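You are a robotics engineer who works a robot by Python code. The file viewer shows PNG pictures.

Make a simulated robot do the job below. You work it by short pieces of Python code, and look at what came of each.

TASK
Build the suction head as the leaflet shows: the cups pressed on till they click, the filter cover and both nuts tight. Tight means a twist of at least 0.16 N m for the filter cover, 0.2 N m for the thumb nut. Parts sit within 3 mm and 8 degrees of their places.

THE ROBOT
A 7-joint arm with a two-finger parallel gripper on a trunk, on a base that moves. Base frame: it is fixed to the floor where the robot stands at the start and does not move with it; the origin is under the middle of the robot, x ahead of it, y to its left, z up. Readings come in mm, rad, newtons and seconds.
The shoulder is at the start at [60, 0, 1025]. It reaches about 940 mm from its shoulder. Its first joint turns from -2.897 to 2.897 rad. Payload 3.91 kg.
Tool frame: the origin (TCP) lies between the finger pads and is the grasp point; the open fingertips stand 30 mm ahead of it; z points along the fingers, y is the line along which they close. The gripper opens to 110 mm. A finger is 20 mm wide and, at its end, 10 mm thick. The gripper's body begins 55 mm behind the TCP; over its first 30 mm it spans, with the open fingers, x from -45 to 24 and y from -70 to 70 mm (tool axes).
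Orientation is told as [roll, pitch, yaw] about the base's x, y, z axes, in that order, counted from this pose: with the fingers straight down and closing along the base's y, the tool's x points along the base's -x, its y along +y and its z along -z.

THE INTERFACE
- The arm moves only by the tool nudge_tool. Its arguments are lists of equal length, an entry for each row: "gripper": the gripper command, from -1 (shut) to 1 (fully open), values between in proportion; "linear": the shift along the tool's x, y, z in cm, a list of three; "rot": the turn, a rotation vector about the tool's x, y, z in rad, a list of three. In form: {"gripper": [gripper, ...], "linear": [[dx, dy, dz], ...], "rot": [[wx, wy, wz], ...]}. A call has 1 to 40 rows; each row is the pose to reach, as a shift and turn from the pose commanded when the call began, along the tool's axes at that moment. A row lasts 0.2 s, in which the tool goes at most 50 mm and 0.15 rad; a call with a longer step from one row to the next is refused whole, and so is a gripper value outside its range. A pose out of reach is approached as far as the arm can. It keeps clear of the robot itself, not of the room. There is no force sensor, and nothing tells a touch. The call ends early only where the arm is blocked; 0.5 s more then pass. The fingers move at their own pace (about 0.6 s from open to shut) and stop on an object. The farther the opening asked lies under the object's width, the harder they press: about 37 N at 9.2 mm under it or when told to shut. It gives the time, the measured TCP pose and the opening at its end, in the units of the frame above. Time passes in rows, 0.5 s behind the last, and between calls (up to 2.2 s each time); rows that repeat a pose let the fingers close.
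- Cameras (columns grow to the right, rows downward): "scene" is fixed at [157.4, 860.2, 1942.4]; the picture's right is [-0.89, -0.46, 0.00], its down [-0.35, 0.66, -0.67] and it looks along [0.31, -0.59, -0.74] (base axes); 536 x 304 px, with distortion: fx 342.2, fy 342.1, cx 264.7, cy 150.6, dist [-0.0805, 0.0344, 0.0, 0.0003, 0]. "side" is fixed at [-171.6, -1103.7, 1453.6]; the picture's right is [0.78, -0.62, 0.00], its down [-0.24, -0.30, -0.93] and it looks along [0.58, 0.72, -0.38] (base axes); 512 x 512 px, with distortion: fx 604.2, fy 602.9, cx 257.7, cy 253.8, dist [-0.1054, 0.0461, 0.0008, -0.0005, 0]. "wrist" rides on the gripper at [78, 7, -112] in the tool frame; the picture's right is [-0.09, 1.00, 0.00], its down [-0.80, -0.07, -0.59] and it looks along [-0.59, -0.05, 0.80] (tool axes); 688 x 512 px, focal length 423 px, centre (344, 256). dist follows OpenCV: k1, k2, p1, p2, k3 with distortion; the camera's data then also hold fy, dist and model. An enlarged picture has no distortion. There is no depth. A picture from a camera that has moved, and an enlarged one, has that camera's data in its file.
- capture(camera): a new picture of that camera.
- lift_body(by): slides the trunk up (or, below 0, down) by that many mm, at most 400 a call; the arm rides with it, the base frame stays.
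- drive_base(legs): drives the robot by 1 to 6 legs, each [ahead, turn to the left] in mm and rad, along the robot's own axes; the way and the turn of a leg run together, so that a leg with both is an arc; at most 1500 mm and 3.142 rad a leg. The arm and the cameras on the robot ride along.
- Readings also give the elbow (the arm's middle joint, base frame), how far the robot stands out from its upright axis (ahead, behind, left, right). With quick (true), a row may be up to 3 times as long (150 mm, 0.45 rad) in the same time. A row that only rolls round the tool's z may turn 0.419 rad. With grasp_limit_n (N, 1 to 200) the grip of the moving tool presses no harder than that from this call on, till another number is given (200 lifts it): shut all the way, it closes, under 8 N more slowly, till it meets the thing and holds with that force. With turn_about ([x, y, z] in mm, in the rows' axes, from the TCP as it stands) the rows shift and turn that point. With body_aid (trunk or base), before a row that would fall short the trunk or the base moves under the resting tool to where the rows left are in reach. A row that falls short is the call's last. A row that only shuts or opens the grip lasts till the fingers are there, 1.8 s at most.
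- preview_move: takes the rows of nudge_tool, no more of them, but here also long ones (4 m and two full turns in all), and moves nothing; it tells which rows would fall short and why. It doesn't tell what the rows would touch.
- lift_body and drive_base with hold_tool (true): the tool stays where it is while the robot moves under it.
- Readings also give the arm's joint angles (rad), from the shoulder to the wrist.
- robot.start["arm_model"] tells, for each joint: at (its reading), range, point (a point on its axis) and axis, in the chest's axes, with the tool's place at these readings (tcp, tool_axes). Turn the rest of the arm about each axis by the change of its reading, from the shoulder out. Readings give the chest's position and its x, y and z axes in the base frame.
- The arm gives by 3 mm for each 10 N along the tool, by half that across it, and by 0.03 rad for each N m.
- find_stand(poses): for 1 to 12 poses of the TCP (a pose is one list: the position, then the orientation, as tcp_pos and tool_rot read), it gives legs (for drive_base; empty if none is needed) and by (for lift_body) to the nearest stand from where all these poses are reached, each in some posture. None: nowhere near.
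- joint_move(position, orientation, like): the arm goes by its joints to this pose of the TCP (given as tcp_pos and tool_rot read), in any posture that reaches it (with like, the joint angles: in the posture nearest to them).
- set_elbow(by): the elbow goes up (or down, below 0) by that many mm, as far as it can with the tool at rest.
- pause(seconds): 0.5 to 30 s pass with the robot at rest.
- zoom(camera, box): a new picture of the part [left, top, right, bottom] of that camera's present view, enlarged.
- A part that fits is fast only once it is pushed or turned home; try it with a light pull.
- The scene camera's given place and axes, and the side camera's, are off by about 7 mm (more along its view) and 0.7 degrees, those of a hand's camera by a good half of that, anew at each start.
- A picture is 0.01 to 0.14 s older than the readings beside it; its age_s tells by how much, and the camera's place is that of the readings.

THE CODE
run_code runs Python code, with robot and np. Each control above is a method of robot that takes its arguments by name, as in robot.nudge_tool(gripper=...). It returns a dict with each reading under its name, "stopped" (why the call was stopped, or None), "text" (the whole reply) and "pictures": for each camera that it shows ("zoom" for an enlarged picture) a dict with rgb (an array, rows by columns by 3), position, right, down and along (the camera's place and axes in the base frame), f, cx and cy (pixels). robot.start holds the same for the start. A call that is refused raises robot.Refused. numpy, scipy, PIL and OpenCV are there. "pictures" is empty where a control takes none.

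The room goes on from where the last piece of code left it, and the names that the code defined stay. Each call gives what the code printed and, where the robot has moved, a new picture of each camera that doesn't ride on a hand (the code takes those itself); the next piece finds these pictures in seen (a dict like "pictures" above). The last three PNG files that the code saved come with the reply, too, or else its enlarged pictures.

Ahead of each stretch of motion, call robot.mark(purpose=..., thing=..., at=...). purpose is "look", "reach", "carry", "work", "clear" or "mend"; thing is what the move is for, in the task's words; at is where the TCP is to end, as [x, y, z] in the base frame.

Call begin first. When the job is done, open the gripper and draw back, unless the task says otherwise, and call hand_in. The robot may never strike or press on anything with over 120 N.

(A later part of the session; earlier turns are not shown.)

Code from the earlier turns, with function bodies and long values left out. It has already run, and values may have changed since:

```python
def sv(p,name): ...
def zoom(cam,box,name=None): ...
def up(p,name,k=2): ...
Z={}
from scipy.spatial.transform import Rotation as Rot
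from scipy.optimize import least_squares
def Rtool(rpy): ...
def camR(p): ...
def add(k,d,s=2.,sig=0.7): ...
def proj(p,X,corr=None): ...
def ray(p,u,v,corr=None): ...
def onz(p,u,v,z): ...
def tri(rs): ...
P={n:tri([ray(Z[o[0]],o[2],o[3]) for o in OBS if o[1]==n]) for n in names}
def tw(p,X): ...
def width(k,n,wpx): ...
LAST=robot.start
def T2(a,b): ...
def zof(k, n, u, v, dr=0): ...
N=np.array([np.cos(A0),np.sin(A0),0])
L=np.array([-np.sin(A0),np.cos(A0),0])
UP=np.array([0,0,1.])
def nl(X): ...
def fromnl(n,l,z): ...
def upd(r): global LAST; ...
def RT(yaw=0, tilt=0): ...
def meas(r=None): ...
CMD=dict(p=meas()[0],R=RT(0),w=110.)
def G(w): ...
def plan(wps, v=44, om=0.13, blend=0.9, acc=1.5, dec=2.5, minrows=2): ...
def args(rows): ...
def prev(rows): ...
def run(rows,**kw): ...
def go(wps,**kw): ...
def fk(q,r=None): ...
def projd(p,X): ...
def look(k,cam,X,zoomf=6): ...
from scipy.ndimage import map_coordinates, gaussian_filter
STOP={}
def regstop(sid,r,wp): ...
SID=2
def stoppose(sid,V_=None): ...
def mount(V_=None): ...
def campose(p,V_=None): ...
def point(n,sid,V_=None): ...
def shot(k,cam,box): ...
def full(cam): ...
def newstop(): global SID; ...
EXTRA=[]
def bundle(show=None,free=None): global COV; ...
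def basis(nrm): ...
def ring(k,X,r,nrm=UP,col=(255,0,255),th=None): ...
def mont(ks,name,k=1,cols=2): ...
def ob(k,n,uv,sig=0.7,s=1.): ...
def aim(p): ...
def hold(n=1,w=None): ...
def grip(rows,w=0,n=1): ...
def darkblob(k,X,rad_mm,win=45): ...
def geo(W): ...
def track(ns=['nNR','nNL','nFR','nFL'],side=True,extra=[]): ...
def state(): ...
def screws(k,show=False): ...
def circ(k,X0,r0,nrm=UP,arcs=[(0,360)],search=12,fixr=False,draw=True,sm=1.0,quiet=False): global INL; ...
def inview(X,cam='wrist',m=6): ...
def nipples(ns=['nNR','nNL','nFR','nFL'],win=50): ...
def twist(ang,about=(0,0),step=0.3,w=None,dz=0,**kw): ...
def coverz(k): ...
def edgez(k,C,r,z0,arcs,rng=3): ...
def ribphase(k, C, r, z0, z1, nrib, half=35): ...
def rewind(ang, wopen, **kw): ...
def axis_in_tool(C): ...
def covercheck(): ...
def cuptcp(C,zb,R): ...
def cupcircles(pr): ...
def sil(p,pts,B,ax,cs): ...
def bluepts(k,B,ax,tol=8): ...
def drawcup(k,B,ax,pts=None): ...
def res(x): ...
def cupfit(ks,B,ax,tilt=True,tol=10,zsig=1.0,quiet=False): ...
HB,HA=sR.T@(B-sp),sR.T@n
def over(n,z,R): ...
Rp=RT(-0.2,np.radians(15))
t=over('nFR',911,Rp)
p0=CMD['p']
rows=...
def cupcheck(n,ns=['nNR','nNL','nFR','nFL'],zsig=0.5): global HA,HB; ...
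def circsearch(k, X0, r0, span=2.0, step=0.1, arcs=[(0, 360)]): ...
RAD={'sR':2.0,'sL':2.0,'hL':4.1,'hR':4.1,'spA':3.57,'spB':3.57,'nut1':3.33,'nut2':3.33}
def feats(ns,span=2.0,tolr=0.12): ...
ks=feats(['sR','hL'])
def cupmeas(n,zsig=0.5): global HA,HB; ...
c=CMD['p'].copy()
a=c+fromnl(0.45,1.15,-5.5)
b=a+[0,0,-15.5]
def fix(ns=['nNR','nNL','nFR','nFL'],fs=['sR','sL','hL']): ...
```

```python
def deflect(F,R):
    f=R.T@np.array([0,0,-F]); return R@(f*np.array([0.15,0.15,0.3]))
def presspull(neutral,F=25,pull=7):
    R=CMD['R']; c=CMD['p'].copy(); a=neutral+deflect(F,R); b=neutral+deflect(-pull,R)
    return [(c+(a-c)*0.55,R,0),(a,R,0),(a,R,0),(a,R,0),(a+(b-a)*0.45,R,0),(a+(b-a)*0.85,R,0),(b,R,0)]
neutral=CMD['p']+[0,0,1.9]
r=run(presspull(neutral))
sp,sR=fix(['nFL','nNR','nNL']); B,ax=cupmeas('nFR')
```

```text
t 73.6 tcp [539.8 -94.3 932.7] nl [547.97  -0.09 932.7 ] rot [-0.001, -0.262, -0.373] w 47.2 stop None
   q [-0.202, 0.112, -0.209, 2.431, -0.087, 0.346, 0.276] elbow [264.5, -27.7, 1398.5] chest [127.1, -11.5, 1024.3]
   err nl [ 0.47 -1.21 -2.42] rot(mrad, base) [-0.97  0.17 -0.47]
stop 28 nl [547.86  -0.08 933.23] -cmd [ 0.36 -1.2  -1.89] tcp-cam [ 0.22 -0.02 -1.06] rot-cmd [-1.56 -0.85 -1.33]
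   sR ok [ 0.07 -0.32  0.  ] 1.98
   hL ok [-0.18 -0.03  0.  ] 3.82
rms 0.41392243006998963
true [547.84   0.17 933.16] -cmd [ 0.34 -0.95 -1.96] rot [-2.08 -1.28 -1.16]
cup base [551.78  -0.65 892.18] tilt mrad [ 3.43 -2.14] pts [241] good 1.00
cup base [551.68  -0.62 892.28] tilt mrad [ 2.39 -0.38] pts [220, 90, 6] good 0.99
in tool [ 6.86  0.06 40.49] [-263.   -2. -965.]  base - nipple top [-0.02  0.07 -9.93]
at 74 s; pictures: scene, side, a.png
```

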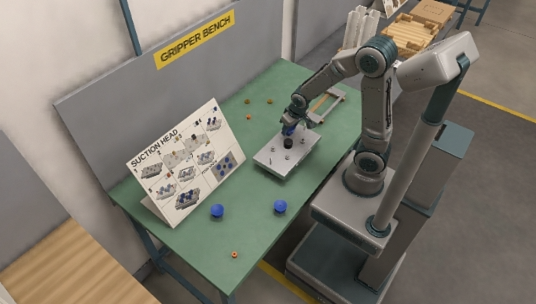

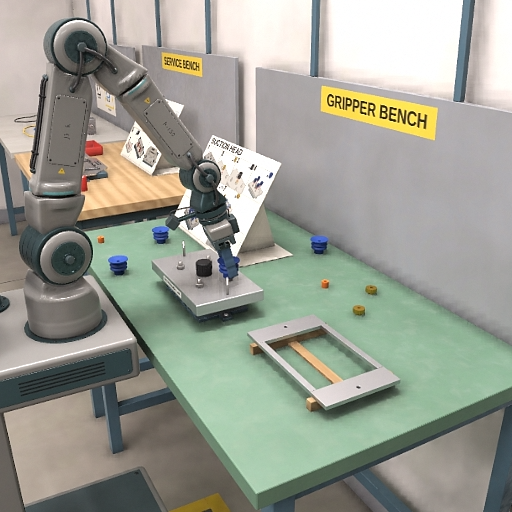

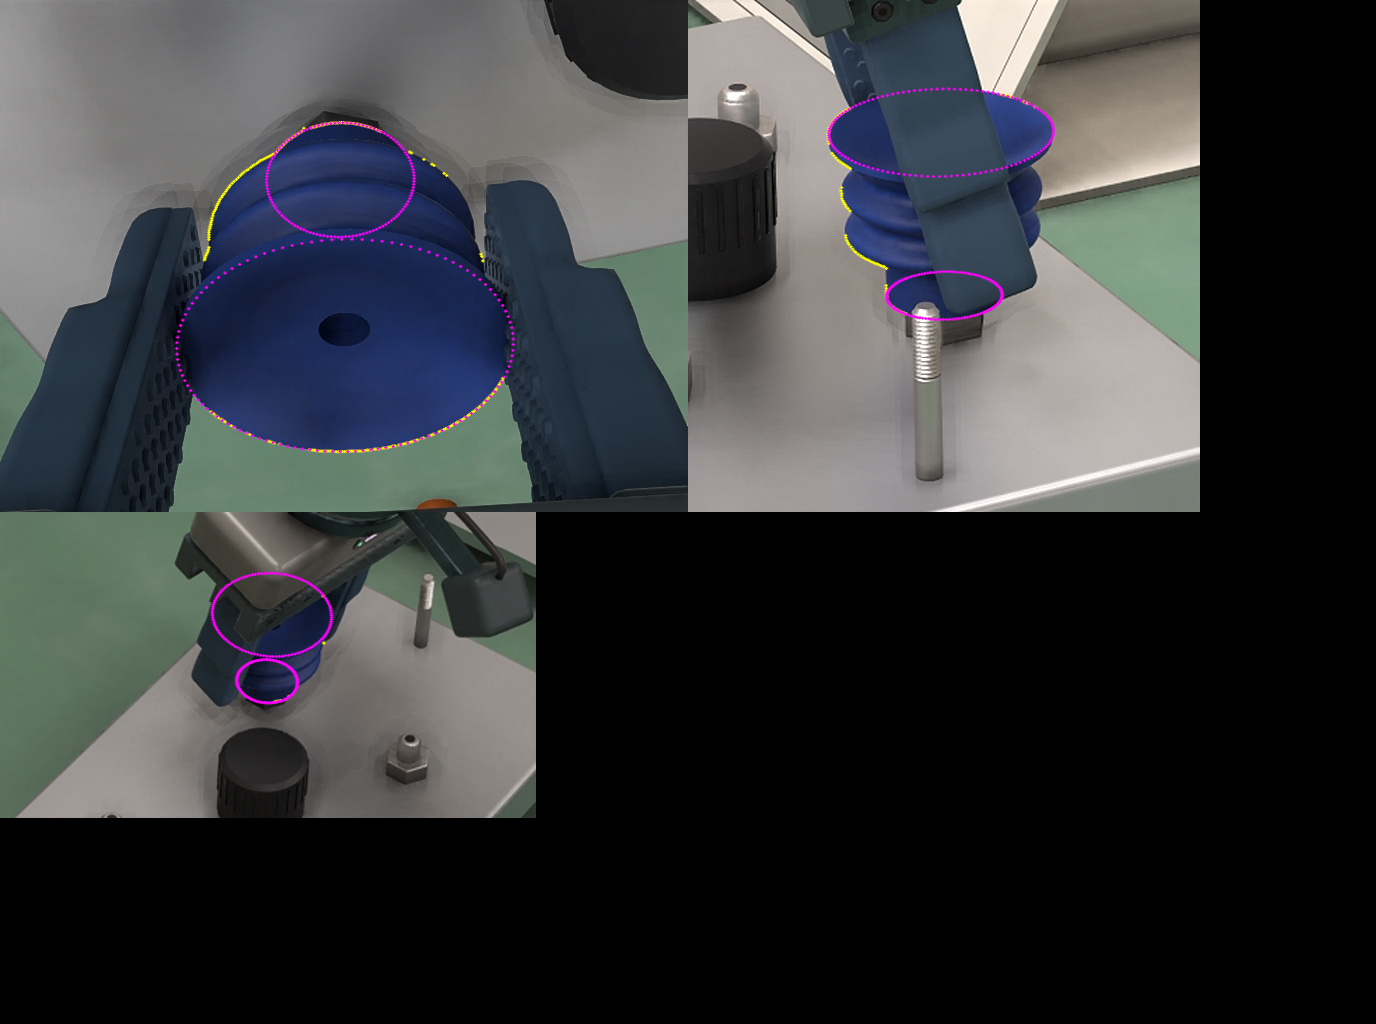

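```python
def ik(p,R,q0,q3=-0.15):
    def rs(q):
        pts,Rq=fk(q); return np.r_[pts[-1]-p,300*Rot.from_matrix(Rq@R.T).as_rotvec(),20*(q[2]-q3)]
    s=least_squares(rs,q0); return s.x,np.abs(s.fun[:6]).max()
def boxpts(x0,x1,y0,y1,z0,z1,d=8):
    g=[np.linspace(a,b,max(2,int((b-a)/d)+1)) for a,b in((x0,x1),(y0,y1),(z0,z1))]
    return np.stack(np.meshgrid(*g),-1).reshape(-1,3)
def handpts(w):
    return np.r_[boxpts(-11,11,w/2,w/2+16,-55,30),boxpts(-11,11,-w/2-16,-w/2,-55,30),boxpts(-24,24,-64,64,-112,-55),boxpts(-45,-24,-35,35,-125,-60),boxpts(62,108,-16,30,-145,-98)]
u_,v_=np.meshgrid(np.linspace(0,1,40),np.linspace(0,1,50))
LEAF=np.r_[fromnl(641,174,824)+u_.reshape(-1,1)*fromnl(152,0,263)+v_.reshape(-1,1)*fromnl(0,425,0),fromnl(824,260,824)+u_.reshape(-1,1)*fromnl(-70,0,190)+v_.reshape(-1,1)*fromnl(0,250,0)]
from scipy.spatial import cKDTree
LT=cKDTree(LEAF)
def clear(p,R,w,q0):
    q,e=ik(p,R,q0); pts,_=fk(q); H=p+handpts(w)@R.T
    seg=lambda a,b:a+np.linspace(0,1,25)[:,None]*(b-a)
    wr=seg(p-R[:,2]*112,p-R[:,2]*205); fa=np.r_[seg(pts[3],pts[4]),seg(pts[4],pts[5])]
    return dict(hand_leaf=LT.query(H)[0].min(),wrist_leaf=LT.query(wr)[0].min()-60,arm_leaf=LT.query(fa)[0].min()-58,board=min(971-(H@N).max(),971-(wr@N).max()-55),q4=q[3],q6=q[5],err=e),q
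q0=np.array([-0.2,1.0,-0.2,0.9,0.2,0.9,-0.3])
for yaw in (30,45,60,75):
    for tilt in (20,25,30):
        R=RT(np.radians(yaw),np.radians(tilt)); t=cuptcp(P['cupB'],820,R)
        c0,q=clear(t,R,66,q0); c1,_=clear(t+[0,0,45],R,70,q)
        print(yaw,tilt,{k:round(float(min(c0[k],c1[k])),2 if k[0]=='q' else 0) for k in c0})
```

```text
30 20 {'hand_leaf': 53.0, 'wrist_leaf': 10.0, 'arm_leaf': -7.0, 'board': 22.0, 'q4': 1.03, 'q6': 0.76, 'err': 0.0}
30 25 {'hand_leaf': 55.0, 'wrist_leaf': 6.0, 'arm_leaf': -0.0, 'board': 21.0, 'q4': 1.14, 'q6': 0.63, 'err': 0.0}
30 30 {'hand_leaf': 58.0, 'wrist_leaf': 6.0, 'arm_leaf': 6.0, 'board': 20.0, 'q4': 1.24, 'q6': 0.51, 'err': 0.0}
45 20 {'hand_leaf': 64.0, 'wrist_leaf': 28.0, 'arm_leaf': 8.0, 'board': 14.0, 'q4': 0.97, 'q6': 0.85, 'err': 0.0}
45 25 {'hand_leaf': 63.0, 'wrist_leaf': 29.0, 'arm_leaf': 18.0, 'board': 13.0, 'q4': 1.07, 'q6': 0.75, 'err': 0.0}
45 30 {'hand_leaf': 63.0, 'wrist_leaf': 33.0, 'arm_leaf': 29.0, 'board': 13.0, 'q4': 1.16, 'q6': 0.67, 'err': 0.0}
60 20 {'hand_leaf': 73.0, 'wrist_leaf': 46.0, 'arm_leaf': 20.0, 'board': 6.0, 'q4': 0.86, 'q6': 0.98, 'err': 0.0}
60 25 {'hand_leaf': 73.0, 'wrist_leaf': 51.0, 'arm_leaf': 33.0, 'board': 9.0, 'q4': 0.95, 'q6': 0.91, 'err': 0.0}
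60 30 {'hand_leaf': 72.0, 'wrist_leaf': 57.0, 'arm_leaf': 45.0, 'board': 8.0, 'q4': 1.03, 'q6': 0.86, 'err': 0.0}
75 20 {'hand_leaf': 77.0, 'wrist_leaf': 63.0, 'arm_leaf': 28.0, 'board': -0.0, 'q4': 0.7, 'q6': 1.15, 'err': 0.0}
75 25 {'hand_leaf': 78.0, 'wrist_leaf': 70.0, 'arm_leaf': 42.0, 'board': 1.0, 'q4': 0.77, 'q6': 1.1, 'err': 0.0}
75 30 {'hand_leaf': 79.0, 'wrist_leaf': 78.0, 'arm_leaf': 56.0, 'board': 3.0, 'q4': 0.83, 'q6': 1.08, 'err': 0.0}
at 74 s; pictures: none, as the robot has not moved
```

```python
def cuptcp(C,zb,R): return np.array([C[0],C[1],zb+39])-R[:,2]*10
def pathcheck(rows,q=None,held=None):
    q=np.array(LAST['joint angles']) if q is None else q; worst={}
    for p,R,w in rows:
        c,q=clear(p,R,max(w,48 if w==0 else w),q)
        for k in c:
            f=max if k=='err' else min; worst[k]=f(worst.get(k,c[k]),c[k])
    print({k:round(float(v),2) for k,v in worst.items()}); return q
Rg=RT(np.radians(50),np.radians(30)); tg=cuptcp(P['cupB'],820,Rg); c=CMD['p'].copy()
w_=CMD['w']; CMD['w']=62
rows=plan([(c+[0,0,48]-N*6,None,62,30),(fromnl(640,10,985),RT(0.15,np.radians(20)),64),(fromnl(850,85,945),Rg,66),(tg+[0,0,42],Rg,66,28)])
CMD['w']=w_
pathcheck(rows+[(tg,Rg,62)]); prev(rows+[(tg,Rg,62)])
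for p,R,w in rows: print(nl(p))
```

```text
{'hand_leaf': 51.78, 'wrist_leaf': 40.19, 'arm_leaf': 33.91, 'board': 11.31, 'q4': 1.11, 'q6': 0.39, 'err': 0.0}
17 rows; every row is in reach
[546.35   1.12 944.81]
[545.89   1.36 969.45]
[564.09   3.14 982.45]
[597.5    6.19 984.16]
[632.48  10.54 983.9 ]
[668.16  20.24 979.5 ]
[704.21  32.93 972.77]
[740.29  45.82 965.9 ]
[776.36  58.7  959.03]
[812.31  71.63 952.14]
[844.35  86.05 944.75]
[864.39 105.02 935.84]
[879.78 125.76 926.34]
[894.22 145.52 917.28]
[903.35 158.01 911.57]
[906.39 162.17 909.66]
at 74 s; pictures: scene, side
```

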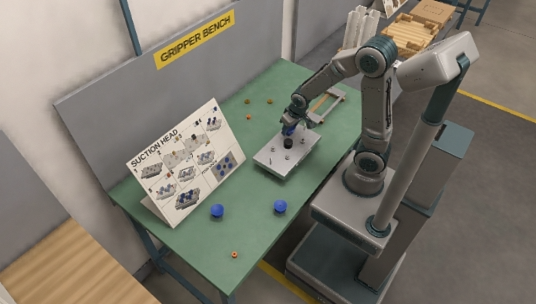

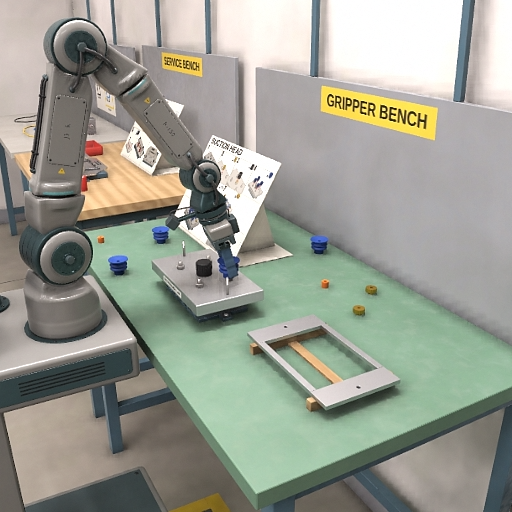

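```python
robot.mark(purpose='clear',thing='cup',at=[float(c[0]),float(c[1]),983])
r=run([(c,CMD['R'],62)])
dirh=fromnl(np.cos(np.radians(50)),np.sin(np.radians(50)),0)
rows=plan([(c+[0,0,48]-N*6,None,62,30),(fromnl(640,10,985),RT(0.15,np.radians(20)),64),(fromnl(845,82,945),Rg,66),(tg+[0,0,38]-dirh*22,Rg,66,28)])
robot.mark(purpose='reach',thing='cup',at=[float(x) for x in tg])
r=run(rows); newstop()
print([nl(x) for x in fk(LAST['joint angles'])[0][3:6]])
def standcup(n):
    B0=np.array([P[n][0],P[n][1],820.]); k='w%d_c'%SID; look(k,'wrist',B0+[0,0,25],2.5); k2='s%d_g'%SID; look(k2,'side',STOP[SID]['p']+[0,0,20],3)
    Bw,_=cupfit([k],B0,UP,tilt=False,tol=16,zsig=0.5); k3='c%d_g'%SID; look(k3,'scene',STOP[SID]['p']+[0,0,100],3); mont([k,k2,k3],'a.png'); return Bw
Bw=standcup('cupB'); up(full('wrist'),'b.png',1.5)
```

```text
t 74.2 tcp [540.3 -93.5 935.4] nl [548.33   0.79 935.4 ] rot [-0.001, -0.264, -0.373] w 62.0 stop None
   q [-0.202, 0.106, -0.208, 2.428, -0.087, 0.353, 0.276] elbow [264.6, -23.9, 1397.7] chest [126.8, -11.5, 1024.7]
   err nl [ 0.83 -0.33  0.28] rot(mrad, base) [-1.7  -1.7  -0.47]
t 78.0 tcp [903.9 -14.2 905.2] nl [892.88 141.42 905.2 ] rot [0.0, -0.522, 0.699] w 65.4 stop None
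   q [0.005, 0.911, 0.168, 1.201, 0.368, 0.696, -1.044] elbow [504.1, -72.3, 1227.5] chest [126.8, -11.4, 1024.7]
   err nl [ 0.64 -3.9  -0.46] rot(mrad, base) [-1.03  1.22 -0.88]
stop 29 nl [893.29 141.81 905.82] -cmd [ 1.05 -3.5   0.16] tcp-cam [-0.82 -0.79 -1.25] rot-cmd [-1.71  0.07 -1.55]
[array([ 510.02,   14.6 , 1228.16]), array([ 624.79,   29.07, 1203.84]), array([ 827.06,   64.77, 1083.69])]
cup base [909.48 163.73 819.3 ] tilt mrad [0. 0.] pts [355] good 0.99
at 78 s; pictures: scene, side, a.png, b.png
```

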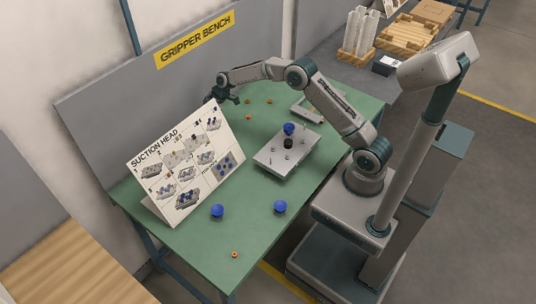

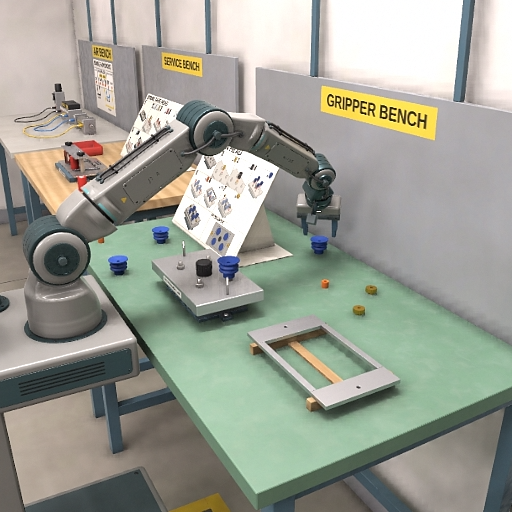

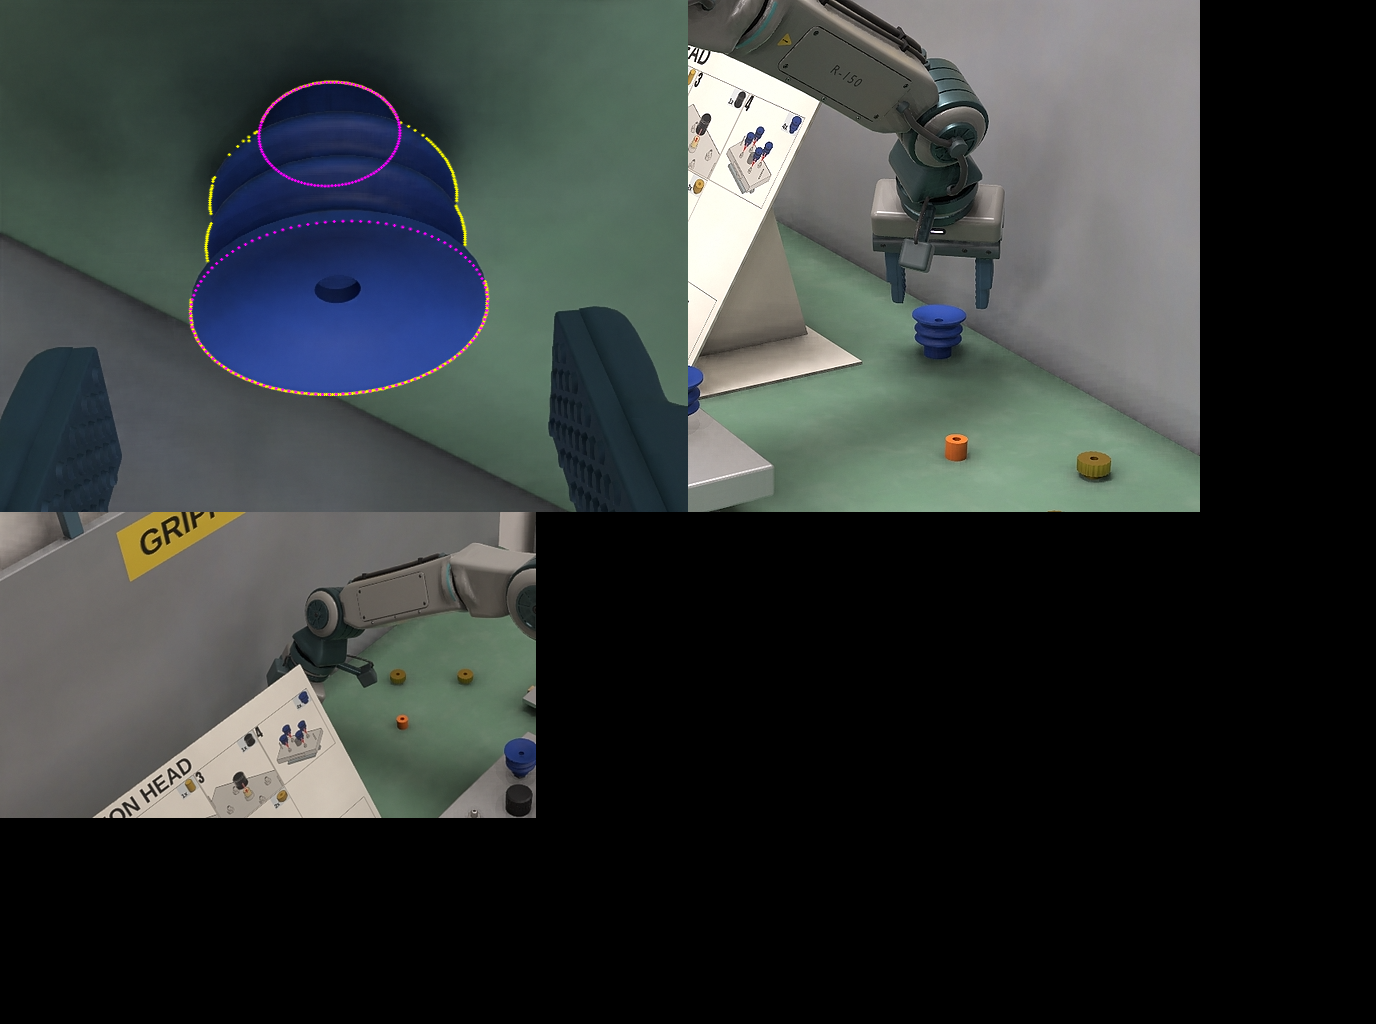

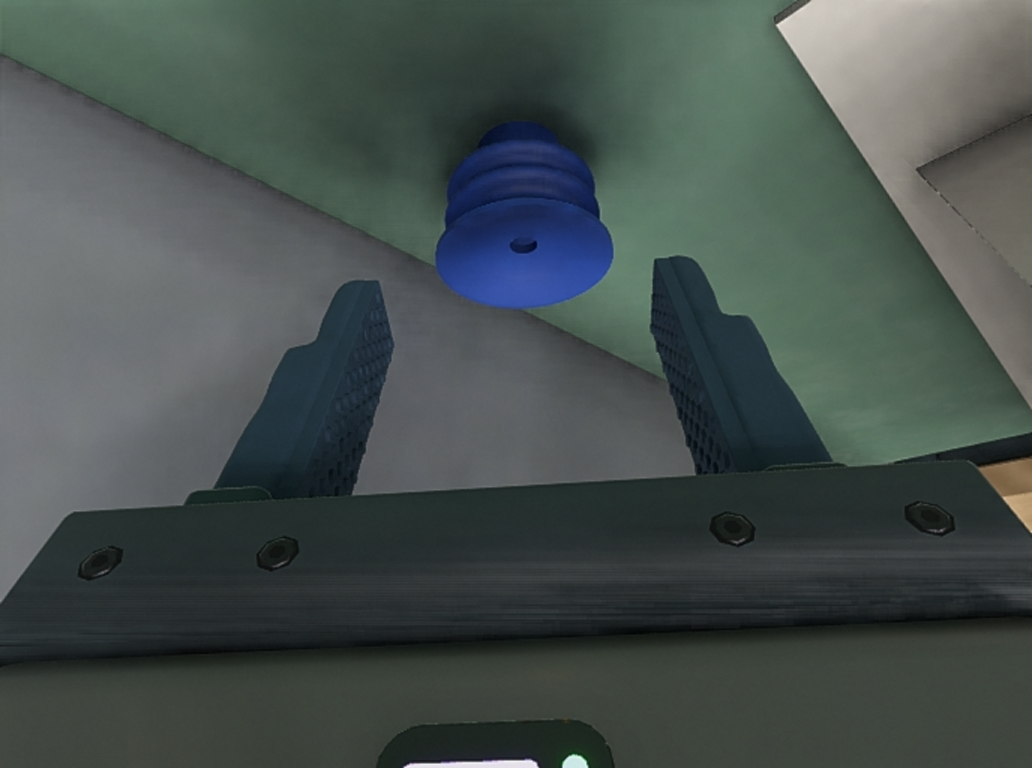

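```python
p=full('wrist'); print('board foot',nl(onz(p,2/1.5,55/1.5,820)),nl(onz(p,660/1.5,379/1.5,820)))
t=cuptcp(Bw,Bw[2],Rg)-fromnl(0.8,-2.4,0.2)
rows=plan([(t,None,60)],v=16)
r=run(grip(rows)); newstop()
def gripcheck(Bw):
    global HB,HA
    k='w%d_c'%SID; look(k,'wrist',Bw+[0,0,25],2.2); k2='s%d_g'%SID; look(k2,'side',Bw+[0,0,30],8)
    B,n=cupfit([k],Bw,UP,tol=16); sp,sR=state(); HB,HA=sR.T@(B-sp),sR.T@n; print('in tool',HB,np.round(HA*1000))
    mont([k,k2],'a.png')
gripcheck(Bw)
Rp=Rg; t=over('nFL',911,Rp); p0=CMD['p']
rows=plan([(p0+[0,0,35]-dirh*15,None,None,28),(fromnl(840,75,950),None,None),(fromnl(660,75,975),None,None),(t+[0,0,22]+N*22-L*8,Rp,None),(t,Rp,None,22)])
pathcheck(rows); prev(rows+[(over('nFL',884,Rp),Rp,0)])
```

```text
board foot [973.59  45.97 820.  ] [974.32 344.38 820.  ]
t 80.3 tcp [920.8   4.8 865.9] nl [906.26 163.04 865.9 ] rot [0.001, -0.518, 0.695] w 48.4 stop None
   q [-0.028, 1.009, 0.166, 1.126, 0.36, 0.667, -1.028] elbow [526.4, -65.4, 1193.2] chest [126.8, -11.5, 1024.7]
   err nl [ 0.8   0.74 -0.86] rot(mrad, base) [-2.93  4.85 -4.38]
stop 30 nl [906.03 161.64 866.46] -cmd [ 0.57 -0.66 -0.3 ] tcp-cam [ 0.46  2.81 -1.12] rot-cmd [-2.26  3.15 -4.48]
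cup base [909.07 165.21 819.92] tilt mrad [-2.7  -3.12] pts [276] good 1.00
true [906.03 161.64 866.46] -cmd [ 0.57 -0.66 -0.3 ] rot [-2.26  3.15 -4.48]
in tool [19.05 -0.05 42.72] [-493.    1. -870.]
{'hand_leaf': 53.58, 'wrist_leaf': 48.37, 'arm_leaf': 36.3, 'board': 21.47, 'q4': 1.14, 'q6': 0.44, 'err': 0.0}
15 rows; every row is in reach
at 80 s; pictures: scene, side, a.png
```

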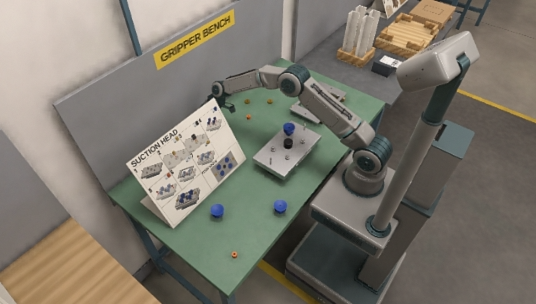

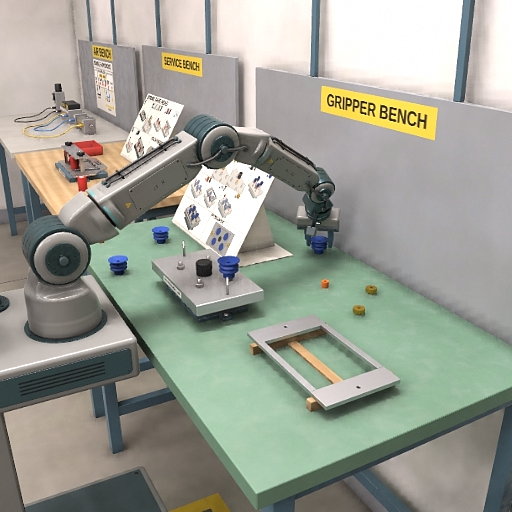

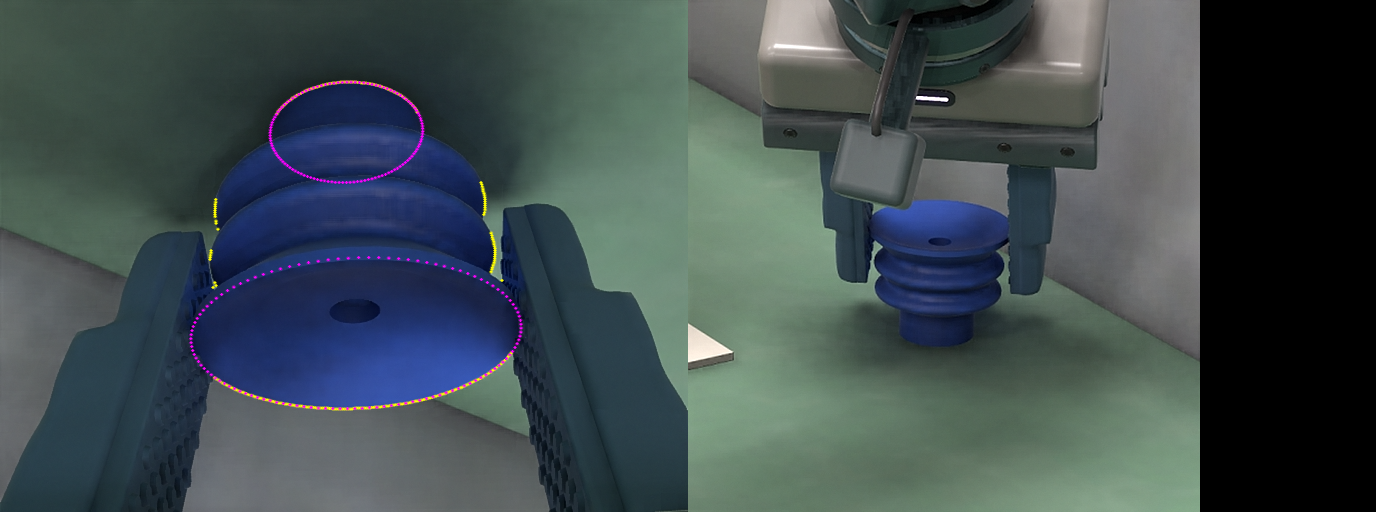

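```python
robot.mark(purpose='carry',thing='cup',at=[float(x) for x in over('nFL',892,Rp)])
r=run(rows)
sp,sR=fix(['nFL','nNR','nNL']); B,ax=cupmeas('nFL'); up(full('wrist'),'b.png',1.5)
```

```text
t 83.7 tcp [560.   12.3 959.9] nl [549.55 108.4  959.9 ] rot [0.001, -0.518, 0.695] w 48.4 stop None
   q [0.436, 0.084, 0.518, 2.456, 0.958, 0.4, -1.656] elbow [248.7, -44.2, 1398.5] chest [126.7, -11.4, 1024.7]
   err nl [0.92 0.76 2.38] rot(mrad, base) [-2.93  4.85 -4.38]
stop 31 nl [550.33 108.4  959.27] -cmd [1.7  0.76 1.75] tcp-cam [-1.57 -0.    1.25] rot-cmd [-3.39  2.99 -3.71]
   nFL rejected 2.5 0.51
   sL rejected 2.0 0.42
rms 0.4139224301573821
true [550.33 108.4  959.27] -cmd [1.7  0.76 1.75] rot [-3.39  2.99 -3.71]
cup base [553.41 111.96 912.78] tilt mrad [0.59 1.86] pts [274] good 0.99
cup base [553.44 111.99 912.75] tilt mrad [-0.47  0.97] pts [272, 47, 7] good 0.84
in tool [18.95 -0.06 42.75] [-496.    1. -868.]  base - nipple top [ 1.65  0.66 10.57]
at 84 s; pictures: scene, side, a.png, b.png
```

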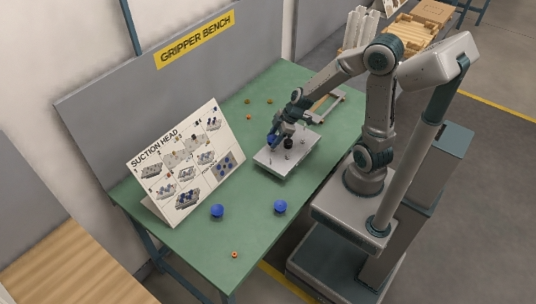

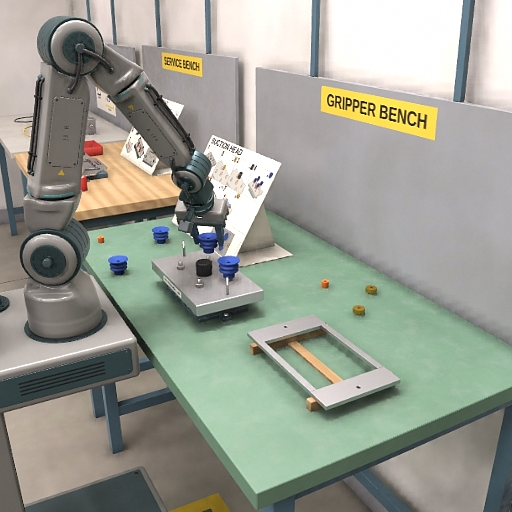

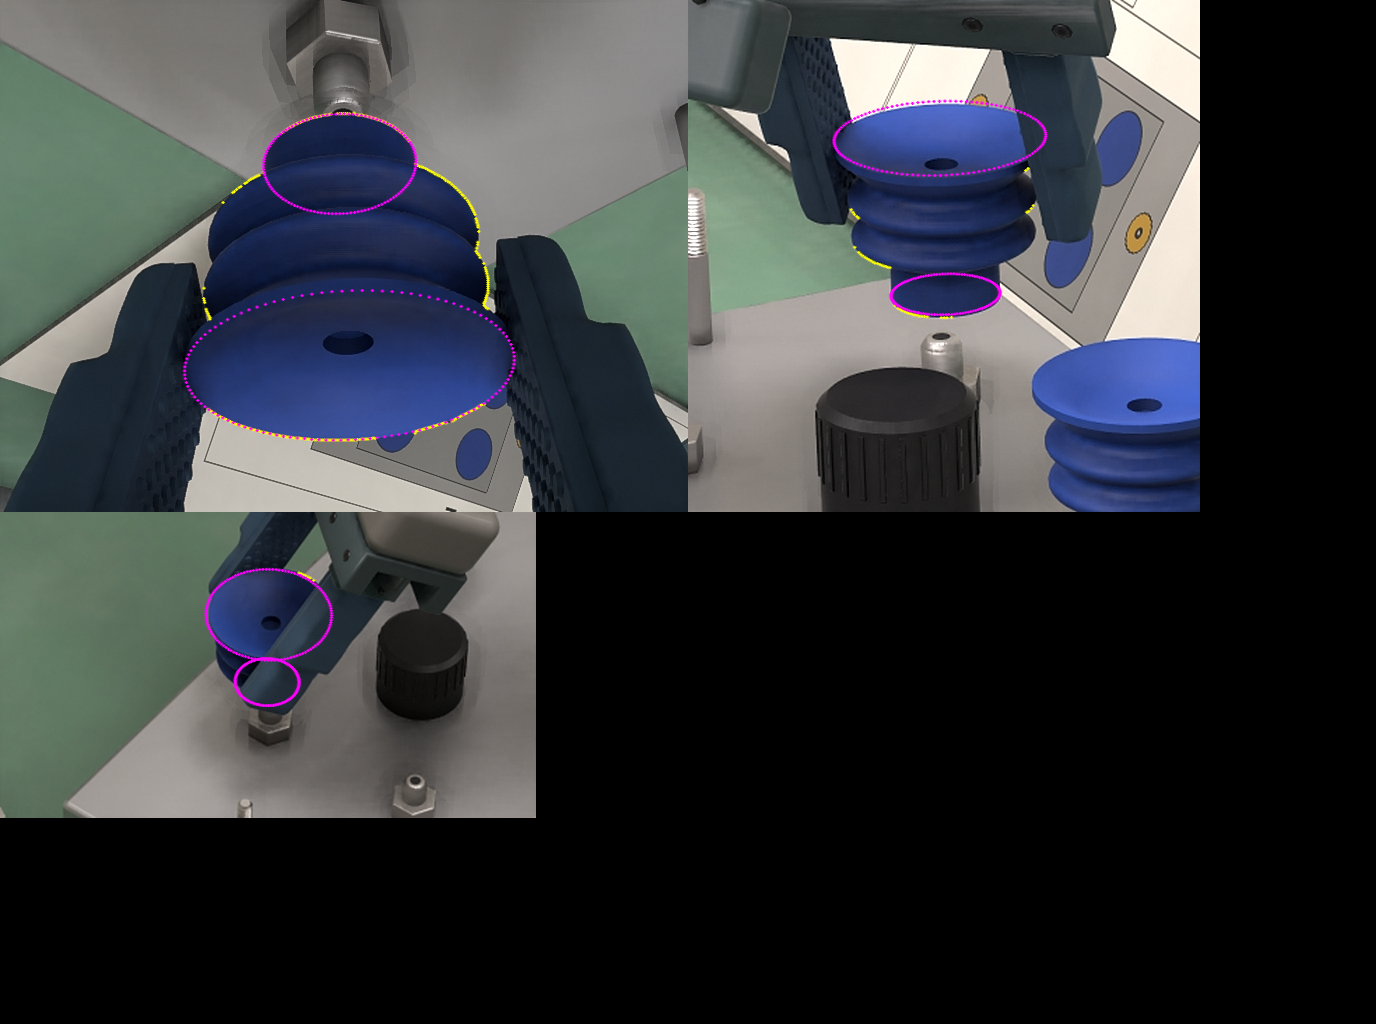

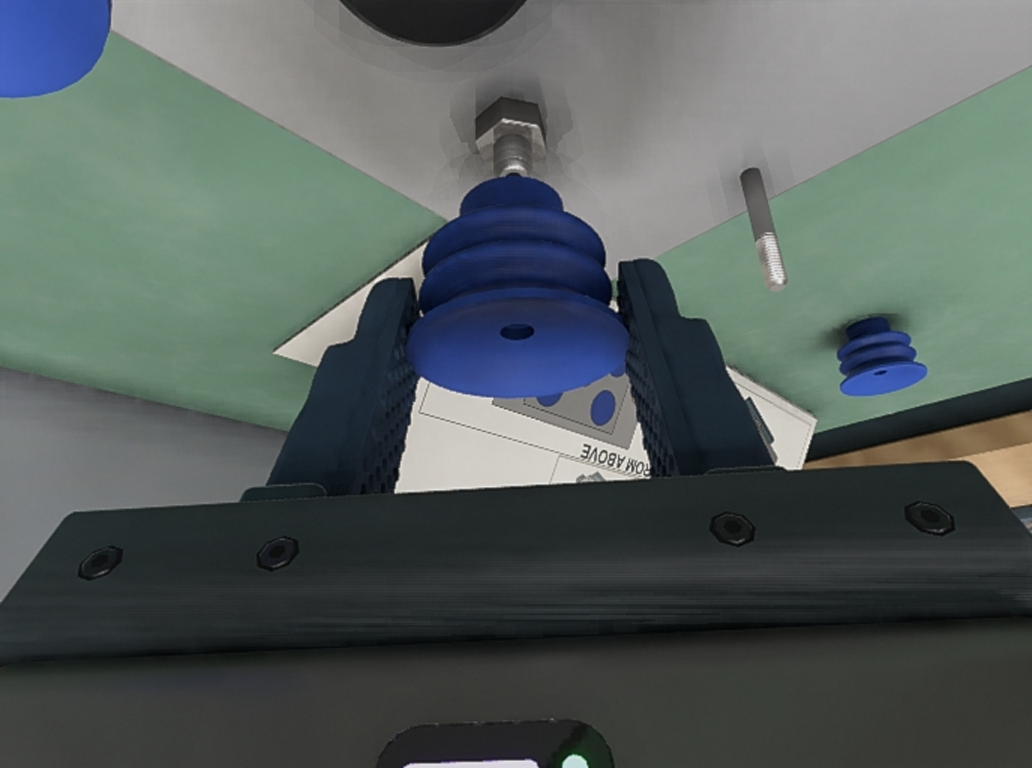

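```python
ZP=884.2
for uv in [(374,30),(524,98),(561,252)]: print('hex foot',nl(onz(Z['w4_nNR'],*uv,ZP)-P['nNR']))
for uv in [(337,62),(491,134),(531,287),(426,375),(277,311),(228,156)]: print('hex top',nl(onz(Z['w4_nNR'],*uv,ZP+7.7)-P['nNR']))
k='s%d_g'%SID; look(k,'side',STOP[SID]['p']+[0,0,20],6); screws(k)
k2='w%d_hex'%SID; look(k2,'wrist',P['nFL']-[0,0,10],6)
mont([k2,'w%d_sL'%SID,k],'a.png')
```

```text
hex foot [ -9.83   0.07 -17.98]
hex foot [ -4.98   8.55 -17.98]
hex foot [  4.85   8.48 -17.98]
hex top [ -9.69  -0.05 -10.28]
hex top [ -4.73   8.25 -10.28]
hex top [  4.76   8.3  -10.28]
hex top [  9.81  -0.08 -10.28]
hex top [  4.87  -8.55 -10.28]
hex top [ -4.84  -8.54 -10.28]
  screws [array([0.97, 3.17]), array([0.84, 2.81]), array([ 1.06, -8.85])]
at 84 s; pictures: a.png
```

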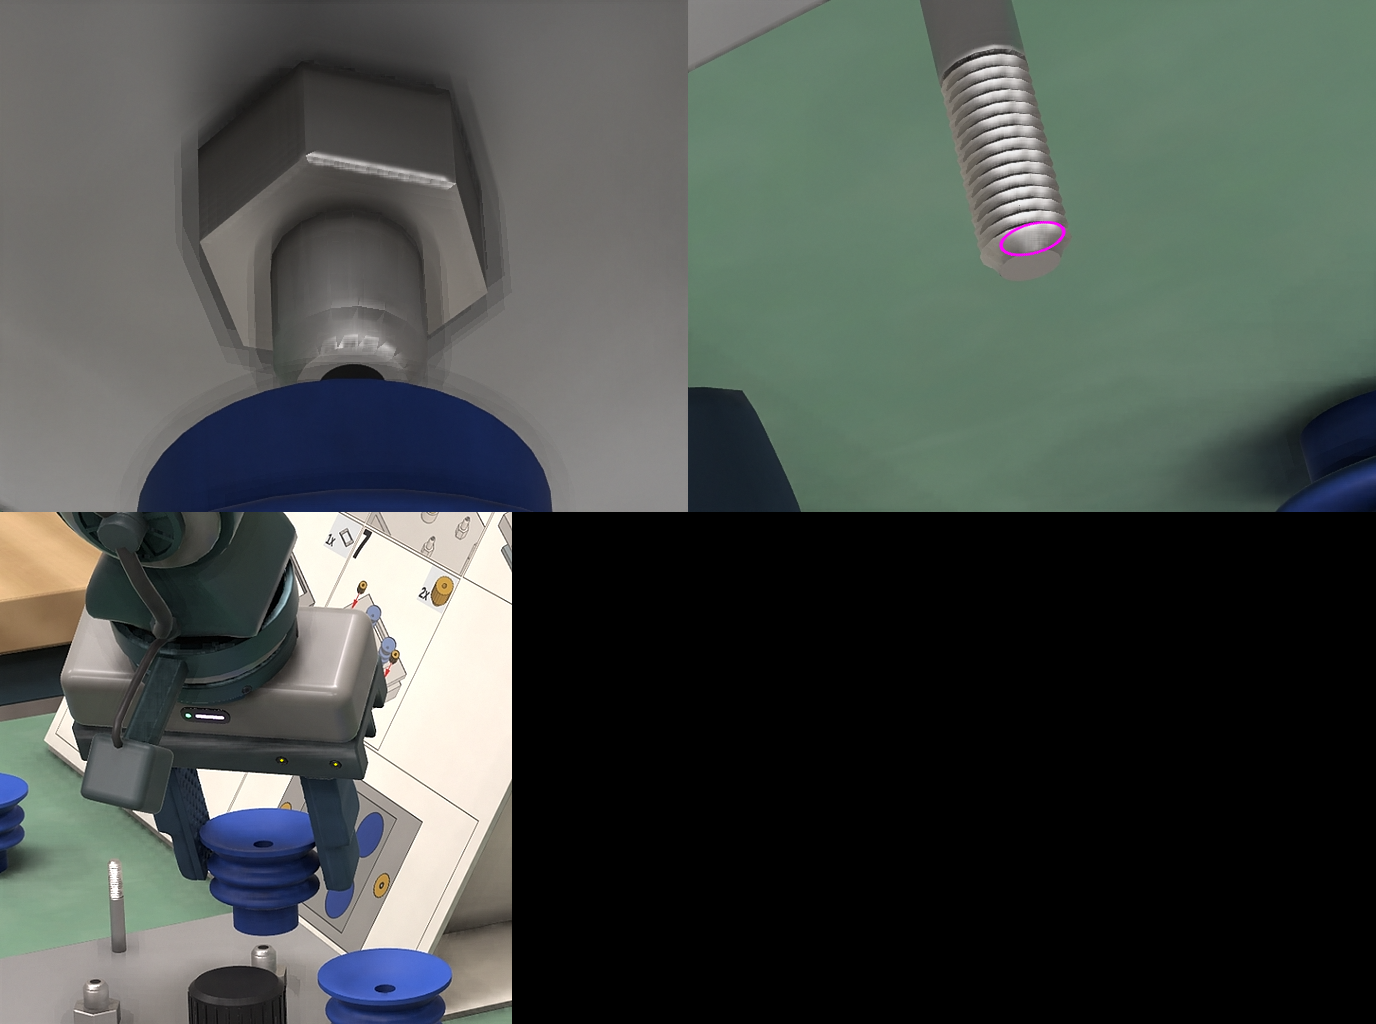

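```python
def obo(k,n,off,uv,sig=1.5):
    p=Z[k]; off=np.array(off,float); uv=np.array(uv,float); print('   offset obs',n,uv-proj(p,P[n]+off))
    dep=[p['cam'],n]+([('s',p['sid'])] if p['cam']=='wrist' else [])
    EXTRA.append((lambda W:(proj(p,W[n]+off,W)-uv)/sig,dep))
def hexc(a,top=False): return fromnl(9.81*np.cos(np.radians(a)),9.81*np.sin(np.radians(a)),-10.3 if top else -18.0)
k='w%d_sL'%SID; Z[k]['ov']=[]
X,r_,uv=circ(k,onz(Z[k],343,266.5,P['sL'][2]),1.98,search=3,fixr=True); ob(k,'sL',uv,1.0)
k2='w%d_hex'%SID
obo(k2,'nFL',hexc(240),(303,62),2);obo(k2,'nFL',hexc(180),(448,88),2);obo(k2,'nFL',hexc(300),(198,149),2);obo(k2,'nFL',hexc(300,1),(200,243),2);obo(k2,'nFL',hexc(120,1),(489,293),2)
bundle([('s',SID)]); sp,sR=state(); B,ax=cupmeas('nFL'); mont([k],'b.png')
```

```text
w31_sL circle nl [516.44 178.45 924.08] r 1.98 uv 342.1 265.5 inliers 0.87
   offset obs nFL [ 3.63 13.45]
   offset obs nFL [ 0.6  10.08]
   offset obs nFL [ 2.75 11.03]
   offset obs nFL [ 3.18 16.36]
   offset obs nFL [ 2.87 14.97]
('s', 31) [-0.27 -0.48 -0.57] [1.61 0.05 1.12] sd [0.24 0.24 0.22] [0.95 1.   0.94]
rms 0.42192997882436356
true [550.15 107.87 958.71] -cmd [1.52 0.24 1.18] rot [-1.81  3.31 -2.58]
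cup base [553.15 111.47 912.29] tilt mrad [ 0.87 -0.03] pts [274] good 0.99
cup base [553.1  111.41 912.34] tilt mrad [1.68 0.56] pts [272, 89, 8] good 0.97
in tool [19.04 -0.04 42.52] [-498.    0. -867.]  base - nipple top [ 1.28  0.07 10.05]
at 84 s; pictures: a.png, b.png
```

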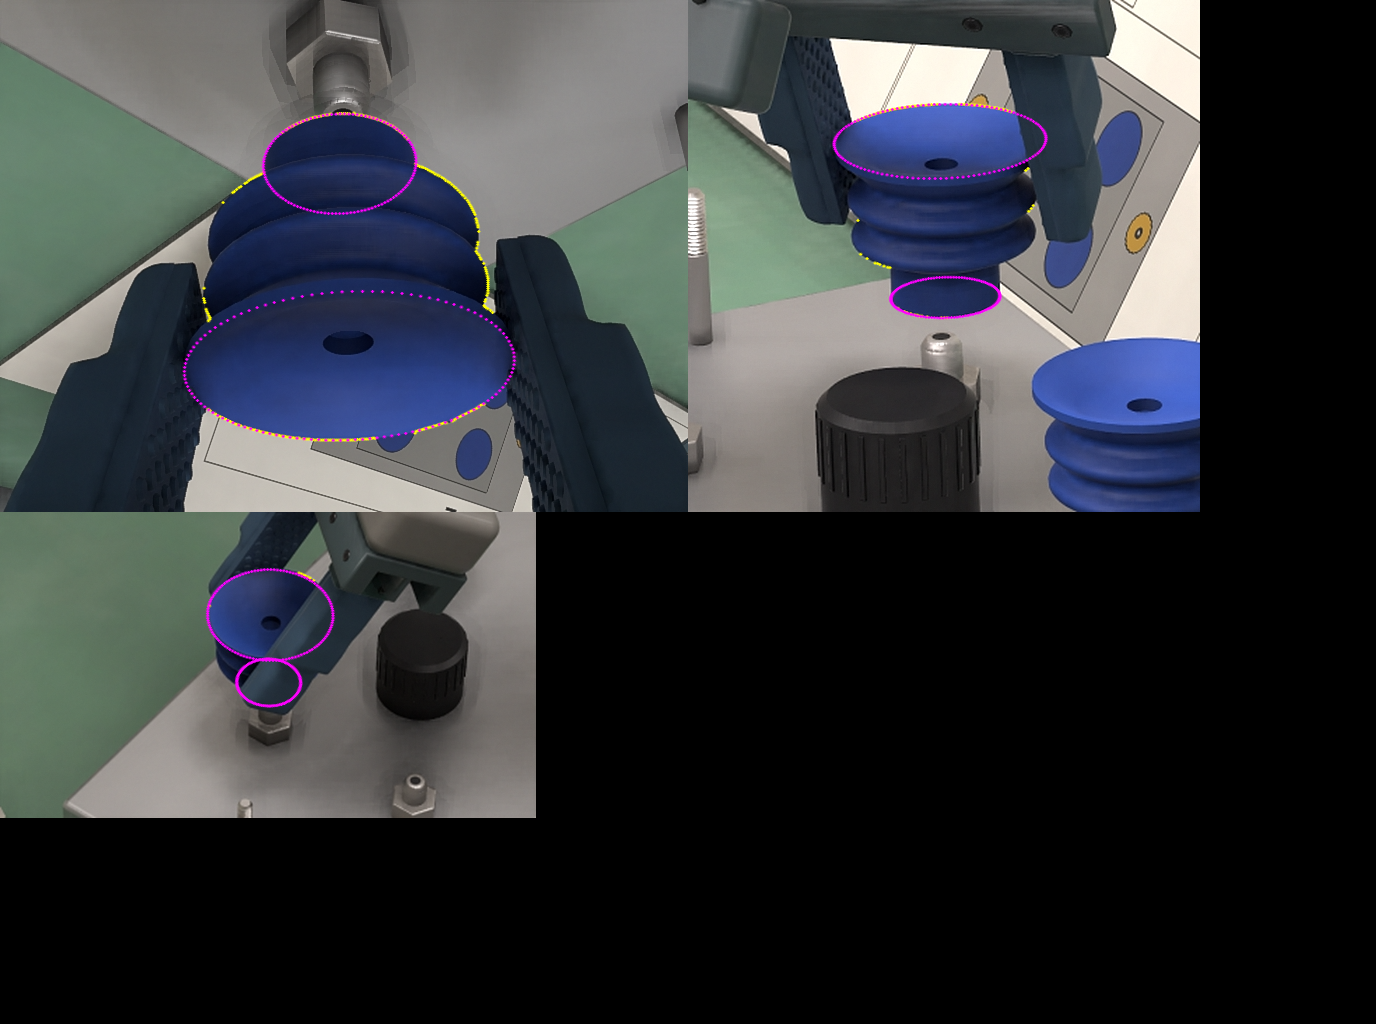

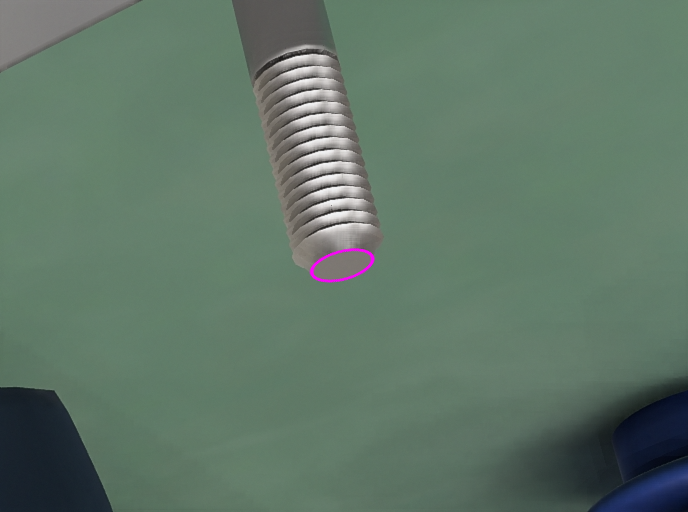

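```python
def seat(dn,dl,gap,over=1.6):
    c=CMD['p'].copy(); a=c+fromnl(dn,dl,-(gap-3.5)); b=a+[0,0,-(13.5+over)]
    robot.mark(purpose='work',thing='cup',at=[float(x) for x in b])
    return run([(c+(a-c)*0.5,CMD['R'],0),(a,CMD['R'],0)]+[(a+(b-a)*s,CMD['R'],0) for s in (0.2,0.42,0.64,0.85,1)])
r=seat(-1.0,0.1,10.05)
def feats(ns,span=2.0,tolr=0.12):
    ks=[]
    for n in ns:
        if not inview(P[n]): continue
        k='w%d_%s'%(SID,n); look(k,'wrist',P[n],6); ks.append(k); best=None
        for sp_ in (span,span/2,0.3):
            X,r,uv=circ(k,circsearch(k,P[n],RAD[n],sp_),RAD[n],search=4,quiet=True,draw=False)
            if abs(r-RAD[n])<tolr and INL>0.72: best=(X,r,uv); break
        if best: ob(k,n,uv,0.8); ring(k,X,r); print('  ',n,'ok',nl(X-P[n]),round(r,2))
        else: print('  ',n,'rejected',round(r,2),round(INL,2))
    return ks
def fix(ns=[],fs=['sR','sL','hL'],side=True):
    newstop(); nipples(ns); feats(fs)
    if side: k='s%d_g'%SID; look(k,'side',STOP[SID]['p']+[0,0,20],6); screws(k)
    bundle(); return state()
sp,sR=fix(); B,ax=cupmeas('nFL')
```

```text
t 85.6 tcp [558.6  12.3 937.7] nl [548.17 108.16 937.7 ] rot [0.002, -0.52, 0.698] w 48.4 stop None
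   q [0.452, 0.145, 0.543, 2.478, 1.072, 0.333, -1.791] elbow [271.4, -55.0, 1398.4] chest [126.5, -11.1, 1024.9]
   err nl [0.54 0.42 1.83] rot(mrad, base) [-0.99  3.87 -0.88]
stop 32 nl [548.67 108.17 938.35] -cmd [1.04 0.43 2.47] tcp-cam [-1.01 -0.03 -1.29] rot-cmd [-0.38  2.14 -0.92]
   sL ok [-0.46 -0.11  0.  ] 1.97
  screws [array([ 0.1 , -0.59]), array([ 0.42, -0.88]), array([ 0.5 , -8.97])]
rms 0.4221162624272798
true [549.02 108.27 938.42] -cmd [1.39 0.54 2.55] rot [-0.96  1.79 -1.57]
cup base [552.1  111.94 891.99] tilt mrad [-0.81 -0.89] pts [276] good 1.00
cup base [552.03 111.87 892.04] tilt mrad [ 0.16 -0.41] pts [270, 27, 8] good 0.92
in tool [19.05 -0.02 42.55] [-498.    0. -867.]  base - nipple top [  0.24   0.53 -10.21]
at 86 s; pictures: scene, side, a.png
```

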